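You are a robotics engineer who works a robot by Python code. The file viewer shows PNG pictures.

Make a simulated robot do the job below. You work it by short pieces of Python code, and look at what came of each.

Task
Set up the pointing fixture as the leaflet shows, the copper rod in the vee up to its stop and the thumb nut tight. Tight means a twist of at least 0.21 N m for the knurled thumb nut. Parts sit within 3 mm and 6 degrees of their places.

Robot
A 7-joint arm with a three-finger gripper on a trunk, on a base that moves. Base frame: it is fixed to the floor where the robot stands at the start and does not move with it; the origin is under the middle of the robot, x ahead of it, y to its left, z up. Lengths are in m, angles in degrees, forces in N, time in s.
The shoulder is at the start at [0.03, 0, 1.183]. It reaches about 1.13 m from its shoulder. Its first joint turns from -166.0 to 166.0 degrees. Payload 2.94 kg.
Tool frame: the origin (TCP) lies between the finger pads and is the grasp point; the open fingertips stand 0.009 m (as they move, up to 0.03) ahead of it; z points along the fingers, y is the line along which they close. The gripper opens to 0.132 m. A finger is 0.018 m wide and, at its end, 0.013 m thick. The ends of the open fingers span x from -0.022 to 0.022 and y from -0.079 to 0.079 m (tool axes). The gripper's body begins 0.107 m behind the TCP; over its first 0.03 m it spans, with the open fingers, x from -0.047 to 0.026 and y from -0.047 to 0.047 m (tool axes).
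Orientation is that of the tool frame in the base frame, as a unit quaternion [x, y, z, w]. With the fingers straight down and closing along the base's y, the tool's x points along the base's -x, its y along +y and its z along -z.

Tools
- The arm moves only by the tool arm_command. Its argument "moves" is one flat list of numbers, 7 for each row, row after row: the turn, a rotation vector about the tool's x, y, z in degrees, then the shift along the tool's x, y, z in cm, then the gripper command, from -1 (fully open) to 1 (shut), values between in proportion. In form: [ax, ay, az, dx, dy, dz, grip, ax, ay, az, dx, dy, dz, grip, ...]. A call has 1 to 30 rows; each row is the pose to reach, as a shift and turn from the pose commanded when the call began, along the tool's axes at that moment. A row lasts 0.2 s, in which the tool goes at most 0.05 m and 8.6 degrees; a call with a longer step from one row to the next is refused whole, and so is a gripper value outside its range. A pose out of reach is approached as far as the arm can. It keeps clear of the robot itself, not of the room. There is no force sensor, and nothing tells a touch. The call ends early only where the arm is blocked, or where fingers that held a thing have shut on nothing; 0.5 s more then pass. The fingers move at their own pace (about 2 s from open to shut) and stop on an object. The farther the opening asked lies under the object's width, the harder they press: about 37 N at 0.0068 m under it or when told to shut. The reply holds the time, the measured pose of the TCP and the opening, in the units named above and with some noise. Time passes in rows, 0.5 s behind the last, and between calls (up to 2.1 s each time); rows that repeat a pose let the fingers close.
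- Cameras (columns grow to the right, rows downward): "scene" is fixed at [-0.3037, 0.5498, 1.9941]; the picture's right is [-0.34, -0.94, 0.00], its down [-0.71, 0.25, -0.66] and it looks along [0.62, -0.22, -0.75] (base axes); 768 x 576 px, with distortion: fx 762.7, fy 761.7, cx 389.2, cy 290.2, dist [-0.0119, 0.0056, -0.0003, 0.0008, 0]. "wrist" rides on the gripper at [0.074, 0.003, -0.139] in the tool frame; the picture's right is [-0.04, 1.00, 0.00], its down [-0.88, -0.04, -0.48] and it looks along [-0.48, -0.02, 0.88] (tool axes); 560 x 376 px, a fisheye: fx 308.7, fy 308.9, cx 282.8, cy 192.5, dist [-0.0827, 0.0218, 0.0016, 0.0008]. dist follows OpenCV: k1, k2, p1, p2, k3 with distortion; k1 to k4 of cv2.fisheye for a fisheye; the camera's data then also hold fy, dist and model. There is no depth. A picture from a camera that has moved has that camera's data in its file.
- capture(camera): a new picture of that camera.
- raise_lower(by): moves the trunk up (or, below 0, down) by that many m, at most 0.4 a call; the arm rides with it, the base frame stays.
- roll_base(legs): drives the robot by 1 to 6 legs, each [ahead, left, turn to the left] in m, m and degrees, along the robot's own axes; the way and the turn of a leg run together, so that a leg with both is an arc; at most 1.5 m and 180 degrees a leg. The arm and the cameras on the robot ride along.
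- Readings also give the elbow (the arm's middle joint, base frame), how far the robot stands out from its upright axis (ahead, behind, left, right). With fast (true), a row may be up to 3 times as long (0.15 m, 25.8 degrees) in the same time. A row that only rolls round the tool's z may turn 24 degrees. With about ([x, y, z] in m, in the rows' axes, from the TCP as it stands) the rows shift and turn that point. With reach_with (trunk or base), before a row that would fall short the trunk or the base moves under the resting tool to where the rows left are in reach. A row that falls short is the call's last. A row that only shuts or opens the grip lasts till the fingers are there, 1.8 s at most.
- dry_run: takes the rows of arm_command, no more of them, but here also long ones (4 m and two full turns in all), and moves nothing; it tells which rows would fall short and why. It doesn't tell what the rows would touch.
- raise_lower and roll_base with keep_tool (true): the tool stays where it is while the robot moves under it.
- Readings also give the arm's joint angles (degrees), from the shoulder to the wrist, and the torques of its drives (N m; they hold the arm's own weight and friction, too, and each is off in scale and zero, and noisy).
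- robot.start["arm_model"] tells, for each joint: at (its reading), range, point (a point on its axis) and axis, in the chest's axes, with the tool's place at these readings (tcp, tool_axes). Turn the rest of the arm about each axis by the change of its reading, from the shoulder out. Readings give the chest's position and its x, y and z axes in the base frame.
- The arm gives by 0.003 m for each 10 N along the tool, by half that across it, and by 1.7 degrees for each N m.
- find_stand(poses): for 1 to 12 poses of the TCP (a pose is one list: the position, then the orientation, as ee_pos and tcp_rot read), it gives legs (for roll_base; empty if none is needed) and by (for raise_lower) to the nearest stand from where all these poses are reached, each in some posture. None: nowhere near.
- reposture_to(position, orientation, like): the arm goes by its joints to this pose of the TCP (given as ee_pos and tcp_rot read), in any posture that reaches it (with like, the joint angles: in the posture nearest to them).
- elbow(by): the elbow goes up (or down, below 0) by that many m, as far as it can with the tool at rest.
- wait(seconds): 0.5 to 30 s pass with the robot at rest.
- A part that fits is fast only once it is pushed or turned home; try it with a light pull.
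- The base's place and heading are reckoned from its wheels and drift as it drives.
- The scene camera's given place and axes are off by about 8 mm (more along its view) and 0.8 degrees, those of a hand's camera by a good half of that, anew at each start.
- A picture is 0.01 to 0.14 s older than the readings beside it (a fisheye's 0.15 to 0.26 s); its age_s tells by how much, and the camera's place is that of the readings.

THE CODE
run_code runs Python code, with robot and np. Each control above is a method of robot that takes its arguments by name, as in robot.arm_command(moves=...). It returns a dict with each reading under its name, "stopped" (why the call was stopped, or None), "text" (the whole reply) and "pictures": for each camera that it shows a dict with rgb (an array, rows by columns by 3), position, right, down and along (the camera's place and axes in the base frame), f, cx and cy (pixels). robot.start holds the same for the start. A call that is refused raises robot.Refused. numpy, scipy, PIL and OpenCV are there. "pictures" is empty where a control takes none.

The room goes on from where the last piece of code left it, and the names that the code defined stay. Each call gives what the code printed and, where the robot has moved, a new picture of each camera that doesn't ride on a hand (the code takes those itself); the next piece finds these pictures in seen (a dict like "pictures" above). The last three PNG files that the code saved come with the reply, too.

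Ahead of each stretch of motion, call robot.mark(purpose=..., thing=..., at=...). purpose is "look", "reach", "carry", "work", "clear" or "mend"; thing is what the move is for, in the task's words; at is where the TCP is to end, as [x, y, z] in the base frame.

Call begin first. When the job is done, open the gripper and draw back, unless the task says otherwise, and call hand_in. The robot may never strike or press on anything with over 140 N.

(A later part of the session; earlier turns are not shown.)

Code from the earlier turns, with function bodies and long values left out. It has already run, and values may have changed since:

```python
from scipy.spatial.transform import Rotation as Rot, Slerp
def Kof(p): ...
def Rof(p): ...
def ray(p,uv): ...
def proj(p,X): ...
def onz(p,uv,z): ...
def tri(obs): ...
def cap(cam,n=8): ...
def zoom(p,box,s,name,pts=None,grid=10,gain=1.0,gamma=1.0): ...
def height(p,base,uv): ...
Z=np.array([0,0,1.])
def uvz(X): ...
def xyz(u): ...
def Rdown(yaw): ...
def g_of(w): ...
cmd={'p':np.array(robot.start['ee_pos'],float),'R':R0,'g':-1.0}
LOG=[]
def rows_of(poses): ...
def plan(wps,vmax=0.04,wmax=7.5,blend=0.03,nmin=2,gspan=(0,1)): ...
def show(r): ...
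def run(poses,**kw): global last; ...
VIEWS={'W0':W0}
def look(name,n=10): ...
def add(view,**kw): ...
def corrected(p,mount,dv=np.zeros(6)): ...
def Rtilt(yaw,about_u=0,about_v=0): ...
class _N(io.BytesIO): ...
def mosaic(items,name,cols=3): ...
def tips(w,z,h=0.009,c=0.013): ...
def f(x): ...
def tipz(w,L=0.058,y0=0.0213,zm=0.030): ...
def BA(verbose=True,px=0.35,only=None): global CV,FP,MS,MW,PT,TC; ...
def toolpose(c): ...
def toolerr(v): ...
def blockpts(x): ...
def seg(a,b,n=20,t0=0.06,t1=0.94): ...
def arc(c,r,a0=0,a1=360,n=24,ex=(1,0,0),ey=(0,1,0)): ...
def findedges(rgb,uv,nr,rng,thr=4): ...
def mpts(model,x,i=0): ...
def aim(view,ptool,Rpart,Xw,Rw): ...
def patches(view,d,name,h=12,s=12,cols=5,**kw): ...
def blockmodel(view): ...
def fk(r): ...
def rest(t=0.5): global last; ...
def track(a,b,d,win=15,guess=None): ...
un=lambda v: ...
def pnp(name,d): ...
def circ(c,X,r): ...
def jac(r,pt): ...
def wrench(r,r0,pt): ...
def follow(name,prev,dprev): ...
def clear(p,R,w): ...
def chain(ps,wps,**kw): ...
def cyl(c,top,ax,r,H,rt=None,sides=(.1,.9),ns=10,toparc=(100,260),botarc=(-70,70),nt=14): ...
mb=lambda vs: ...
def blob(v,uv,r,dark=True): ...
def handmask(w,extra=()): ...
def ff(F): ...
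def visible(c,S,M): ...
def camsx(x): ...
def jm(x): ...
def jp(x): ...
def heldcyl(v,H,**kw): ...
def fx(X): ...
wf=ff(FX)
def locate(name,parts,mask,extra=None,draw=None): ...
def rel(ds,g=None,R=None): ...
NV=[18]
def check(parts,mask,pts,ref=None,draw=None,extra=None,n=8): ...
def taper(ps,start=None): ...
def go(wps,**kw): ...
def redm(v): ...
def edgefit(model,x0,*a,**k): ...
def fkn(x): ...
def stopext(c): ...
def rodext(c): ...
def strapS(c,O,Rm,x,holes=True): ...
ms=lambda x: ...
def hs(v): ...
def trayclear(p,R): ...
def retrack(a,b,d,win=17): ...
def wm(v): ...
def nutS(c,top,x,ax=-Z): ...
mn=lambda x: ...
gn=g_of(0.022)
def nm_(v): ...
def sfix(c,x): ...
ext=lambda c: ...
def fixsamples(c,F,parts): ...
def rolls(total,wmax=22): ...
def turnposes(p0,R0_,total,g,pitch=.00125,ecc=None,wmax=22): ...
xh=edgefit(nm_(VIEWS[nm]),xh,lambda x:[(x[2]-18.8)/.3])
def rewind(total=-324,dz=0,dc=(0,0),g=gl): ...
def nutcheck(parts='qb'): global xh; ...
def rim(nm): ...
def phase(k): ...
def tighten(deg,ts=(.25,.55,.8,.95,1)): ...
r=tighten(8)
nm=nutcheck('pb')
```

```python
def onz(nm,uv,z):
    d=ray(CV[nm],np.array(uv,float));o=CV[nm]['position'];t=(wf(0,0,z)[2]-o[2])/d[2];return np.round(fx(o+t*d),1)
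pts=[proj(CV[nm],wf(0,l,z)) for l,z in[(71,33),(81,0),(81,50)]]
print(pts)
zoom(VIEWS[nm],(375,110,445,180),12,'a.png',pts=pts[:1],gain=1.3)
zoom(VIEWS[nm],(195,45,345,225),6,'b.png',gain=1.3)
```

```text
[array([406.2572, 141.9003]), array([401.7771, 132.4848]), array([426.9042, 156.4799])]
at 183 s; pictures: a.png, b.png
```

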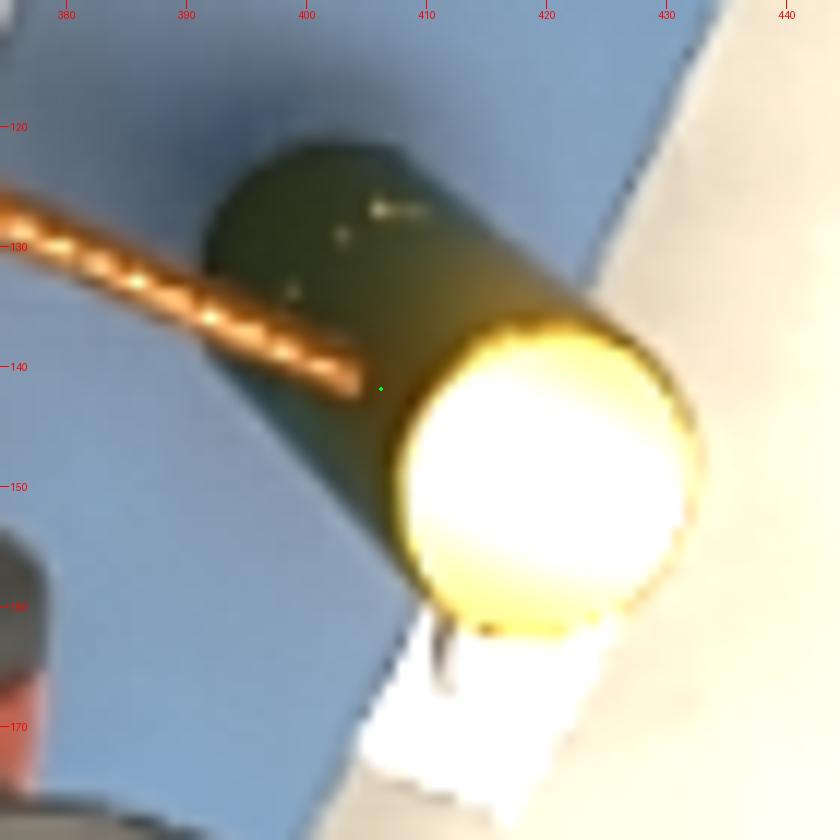

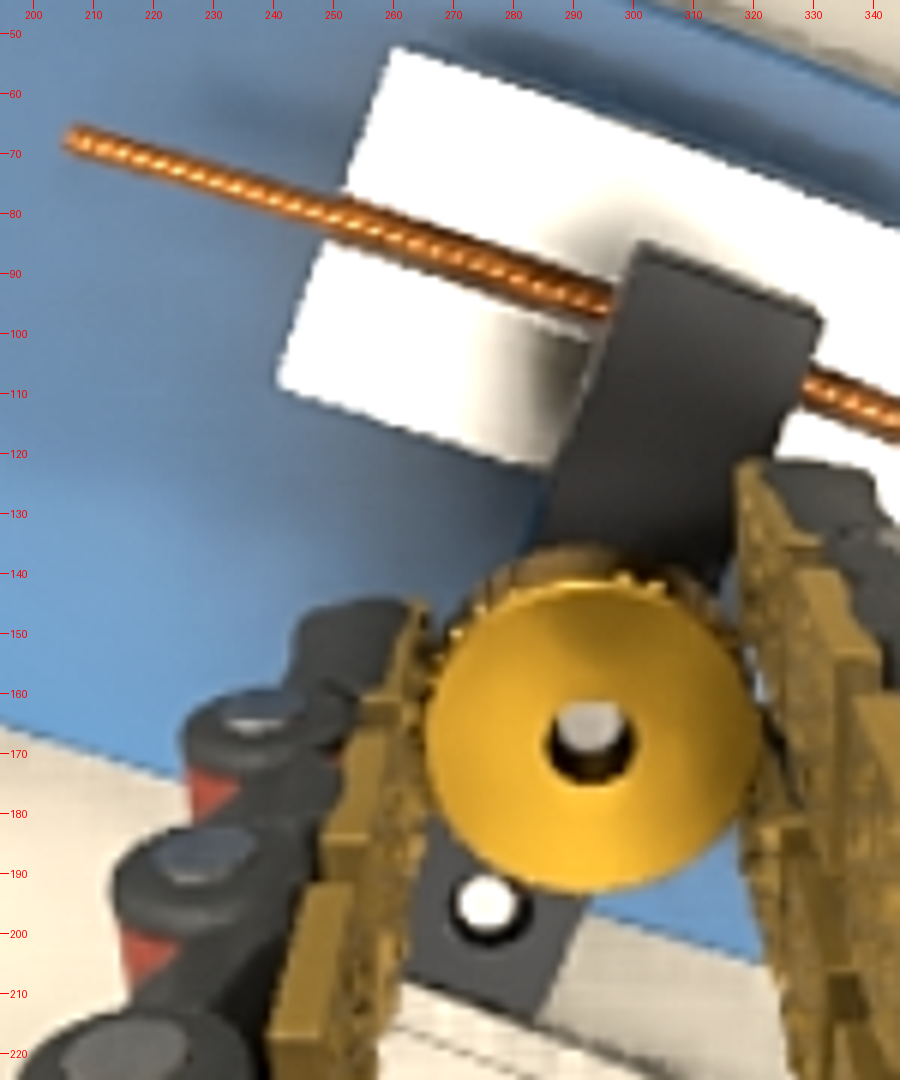

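```python
for z in (29,30,31,32): print(z,onz('W71',(404.4,141.3),z),onz('W71',(205,67),z),onz('W65',(402.2,112.2),z))
print('stop top centre',[onz('W71',(420.3,149.5),z) for z in (38,39,40)],'near edge',onz('W71',(407.8,145.5),40))
print('strap nose',onz('W71',(301,85.5),43),onz('W71',(331.5,97.5),43),'heel',onz('W71',(284.5,213.5),43))
p0=cmd['p'].copy();R0=cmd['R'];g50=g_of(.05)
pend=p0+Z*.14-xyz([.07,0,0])
ps=chain([(p0,R0,g50)],[(p0+Z*.06,R0,g50),(pend,R0,-1)],vmax=.025,blend=.03)
for p,R,g in ps: print(np.round(uvz(p),3),round(g,2),clear(p,R,.132 if g<0 else .05))
print(robot.dry_run(moves=rows_of(ps))['text'])
```

```text
29 [ 0.8 71.6 29. ] [ -0.3 -70.6  29. ] [ 0.7 71.4 29. ]
30 [ 0.7 71.  30. ] [ -0.4 -70.4  30. ] [ 0.6 70.9 30. ]
31 [ 0.5 70.5 31. ] [ -0.6 -70.2  31. ] [ 0.4 70.5 31. ]
32 [ 0.3 70.  32. ] [ -0.8 -69.9  32. ] [ 0.2 70.1 32. ]
stop top centre [array([-0.2, 81.1, 38. ]), array([-0.4, 80.5, 39. ]), array([-0.6, 79.9, 40. ])] near edge [ 0.6 69.6 40. ]
strap nose [ -9.1 -10.5  43. ] [-8.8  8.8 43. ] heel [75.5  9.8 43. ]
[0.604 0.009 0.955] 0.24 [ 70. 112. 185. 145.]
[0.604 0.009 0.962] 0.24 [ 73. 115. 188. 148.]
[0.604 0.009 0.978] 0.24 [ 81. 123. 196. 156.]
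[0.602 0.009 1.001] 0.24 [ 93. 135. 208. 168.]
[0.595 0.009 1.022] -1 [108. 152. 225. 185.]
[0.581 0.009 1.041] -1 [128. 173. 246. 206.]
[0.565 0.009 1.059] -1 [150. 196. 269. 229.]
[0.549 0.009 1.077] -1 [171. 218. 291. 251.]
[0.538 0.009 1.09 ] -1 [186. 233. 307. 267.]
[0.534 0.009 1.095] -1 [192. 240. 313. 273.]
every row is in reach
at 183 s; pictures: scene
```

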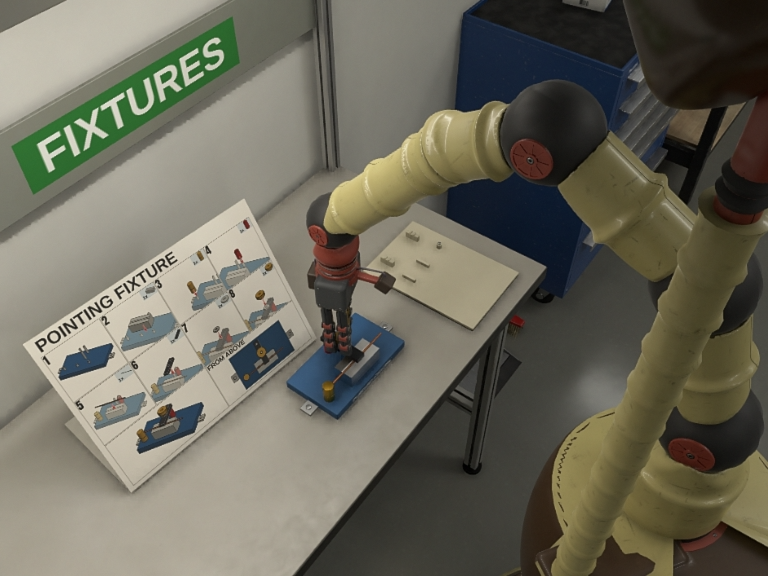

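```python
robot.mark(purpose='clear',thing='thumb nut',at=[float(x) for x in pend])
r=run(ps)
NV[0]+=1;nm='W%d'%NV[0];look(nm,10)
zoom(VIEWS[nm],(170,130,400,376),4,'a.png',grid=20)
Sx=cap('scene',24);zoom(Sx,(280,310,410,425),9,'b.png',gain=1.3)
zoom(Sx,(20,190,320,500),4,'c.png',gain=1.1,grid=0)
```

```text
t 187.2 stopped None uvz [0.532  0.0085 1.0963] err mm [-2.1 -0.3  1.5] rot err [ 0.09  0.01 -0.14] w 0.1319
   q [-36.8, 1.4, 26.8, 99.1, 0.1, 52.2, -16.8] tau [-0.12, -20.4, -19.39, -11.09, 0.18, 0.0, 0.0] chest z 1.1816
at 187 s; pictures: scene, a.png, b.png, c.png
```

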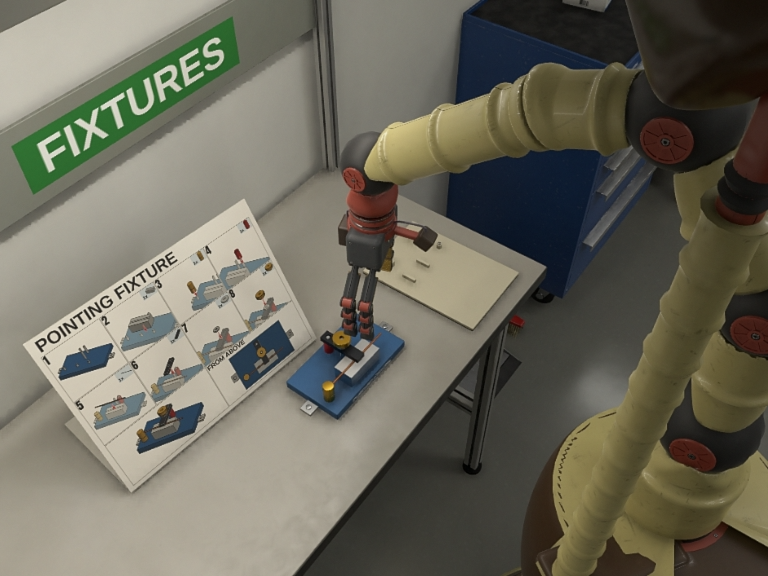

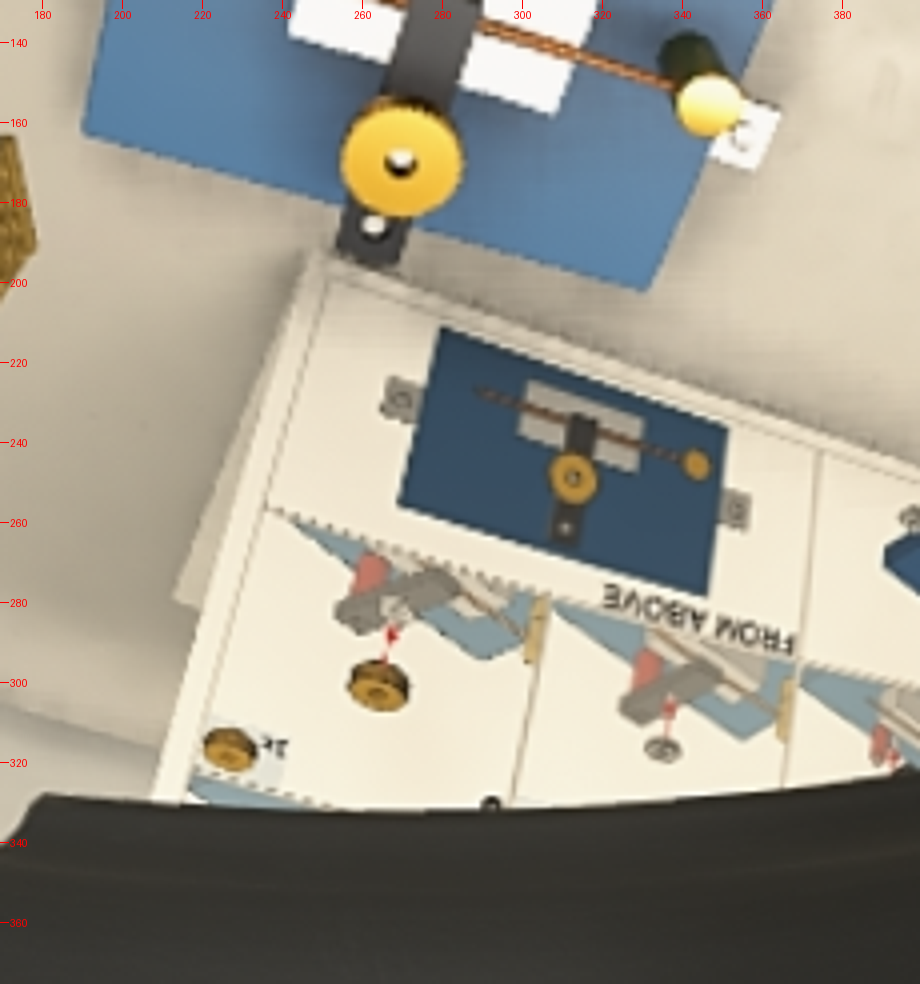

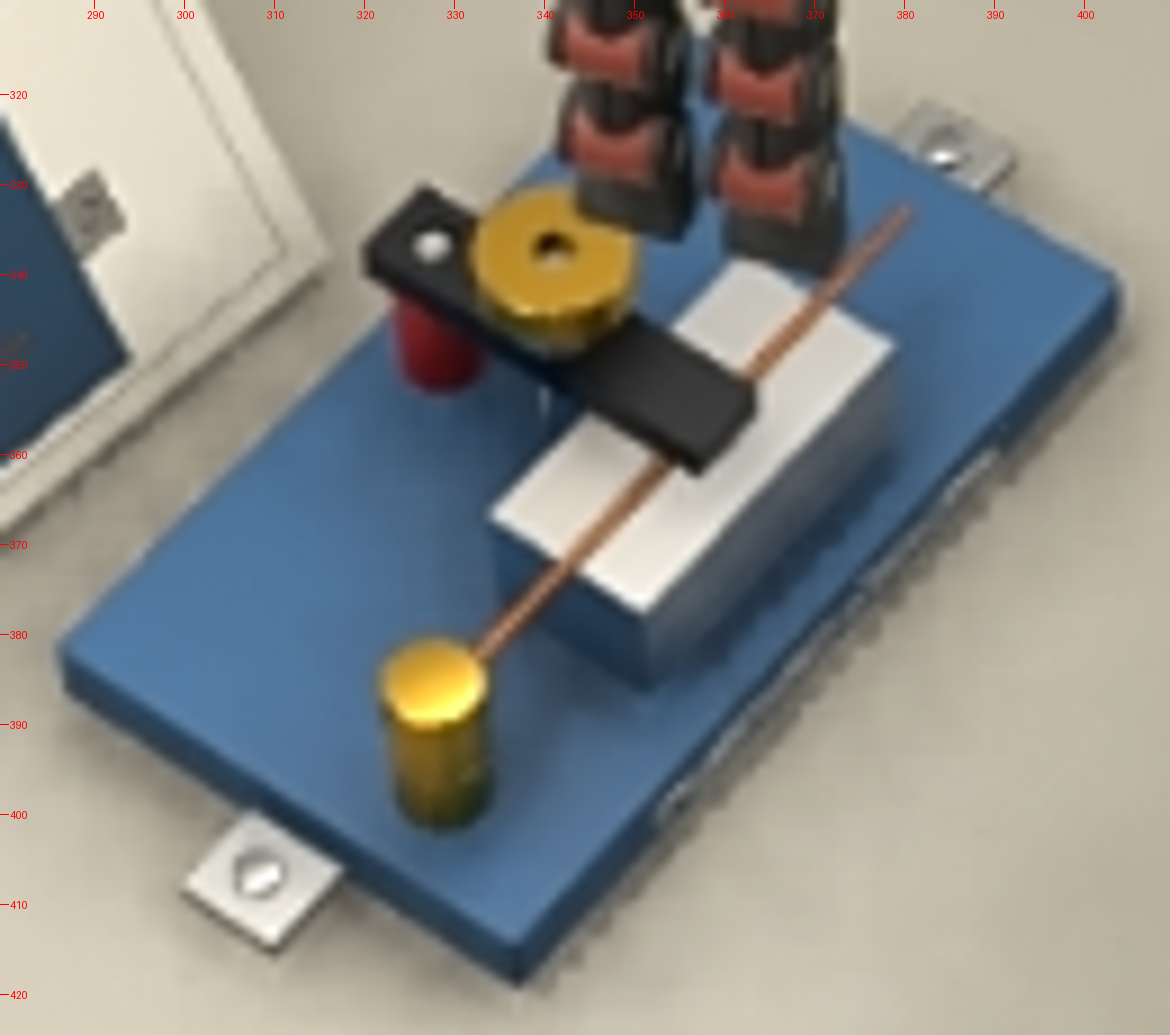

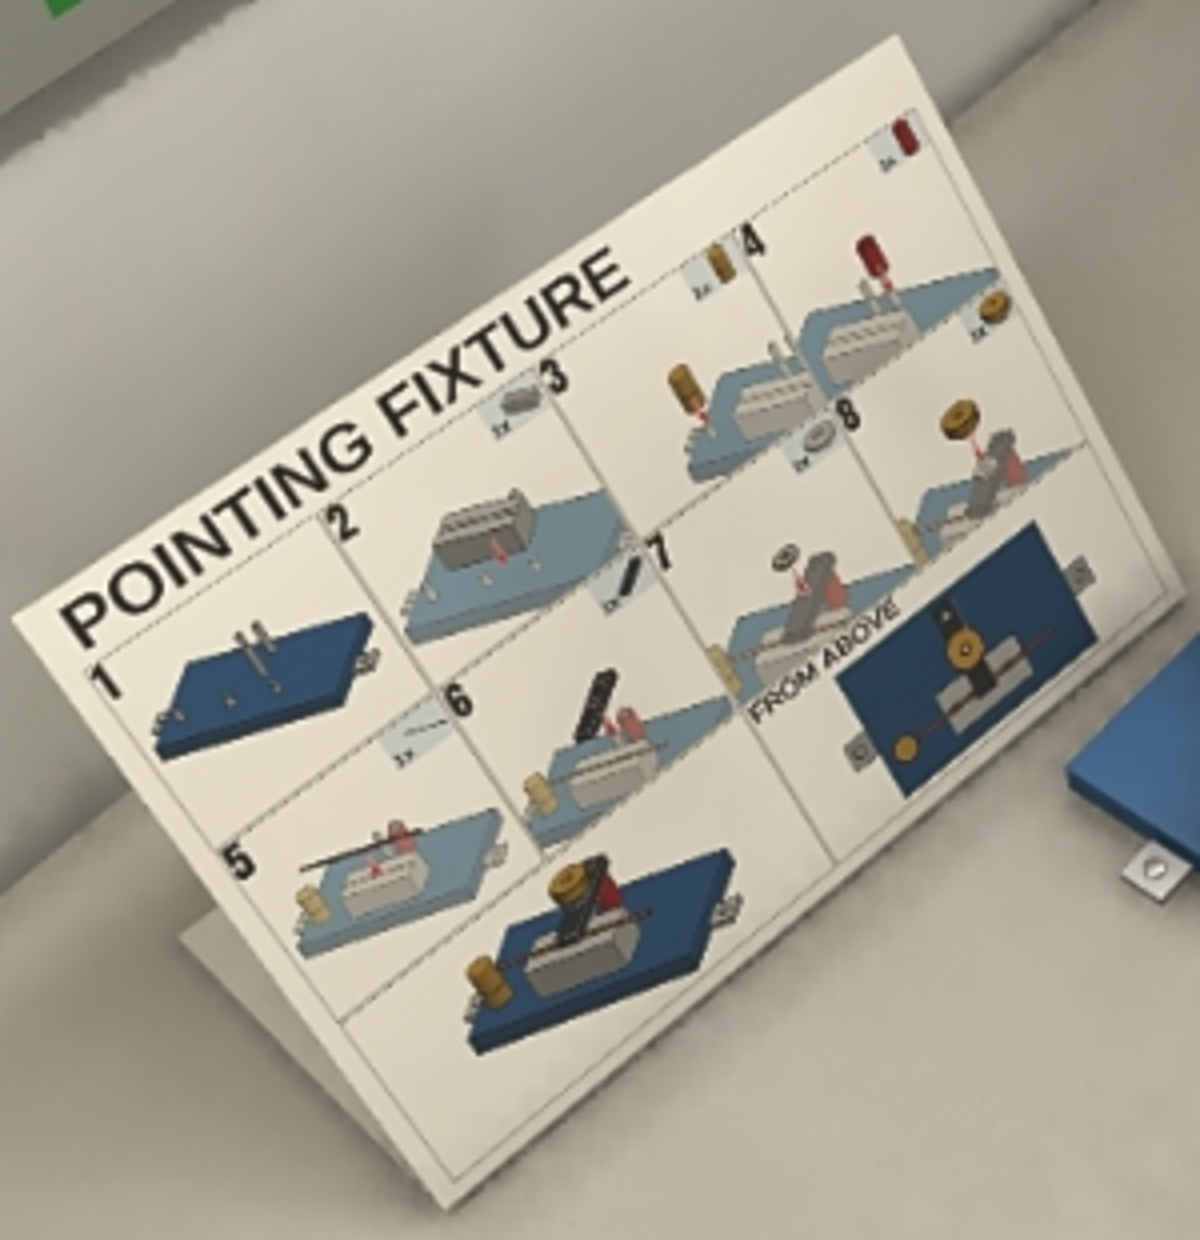

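Request:
hand_in()

```text
Handed in.
```

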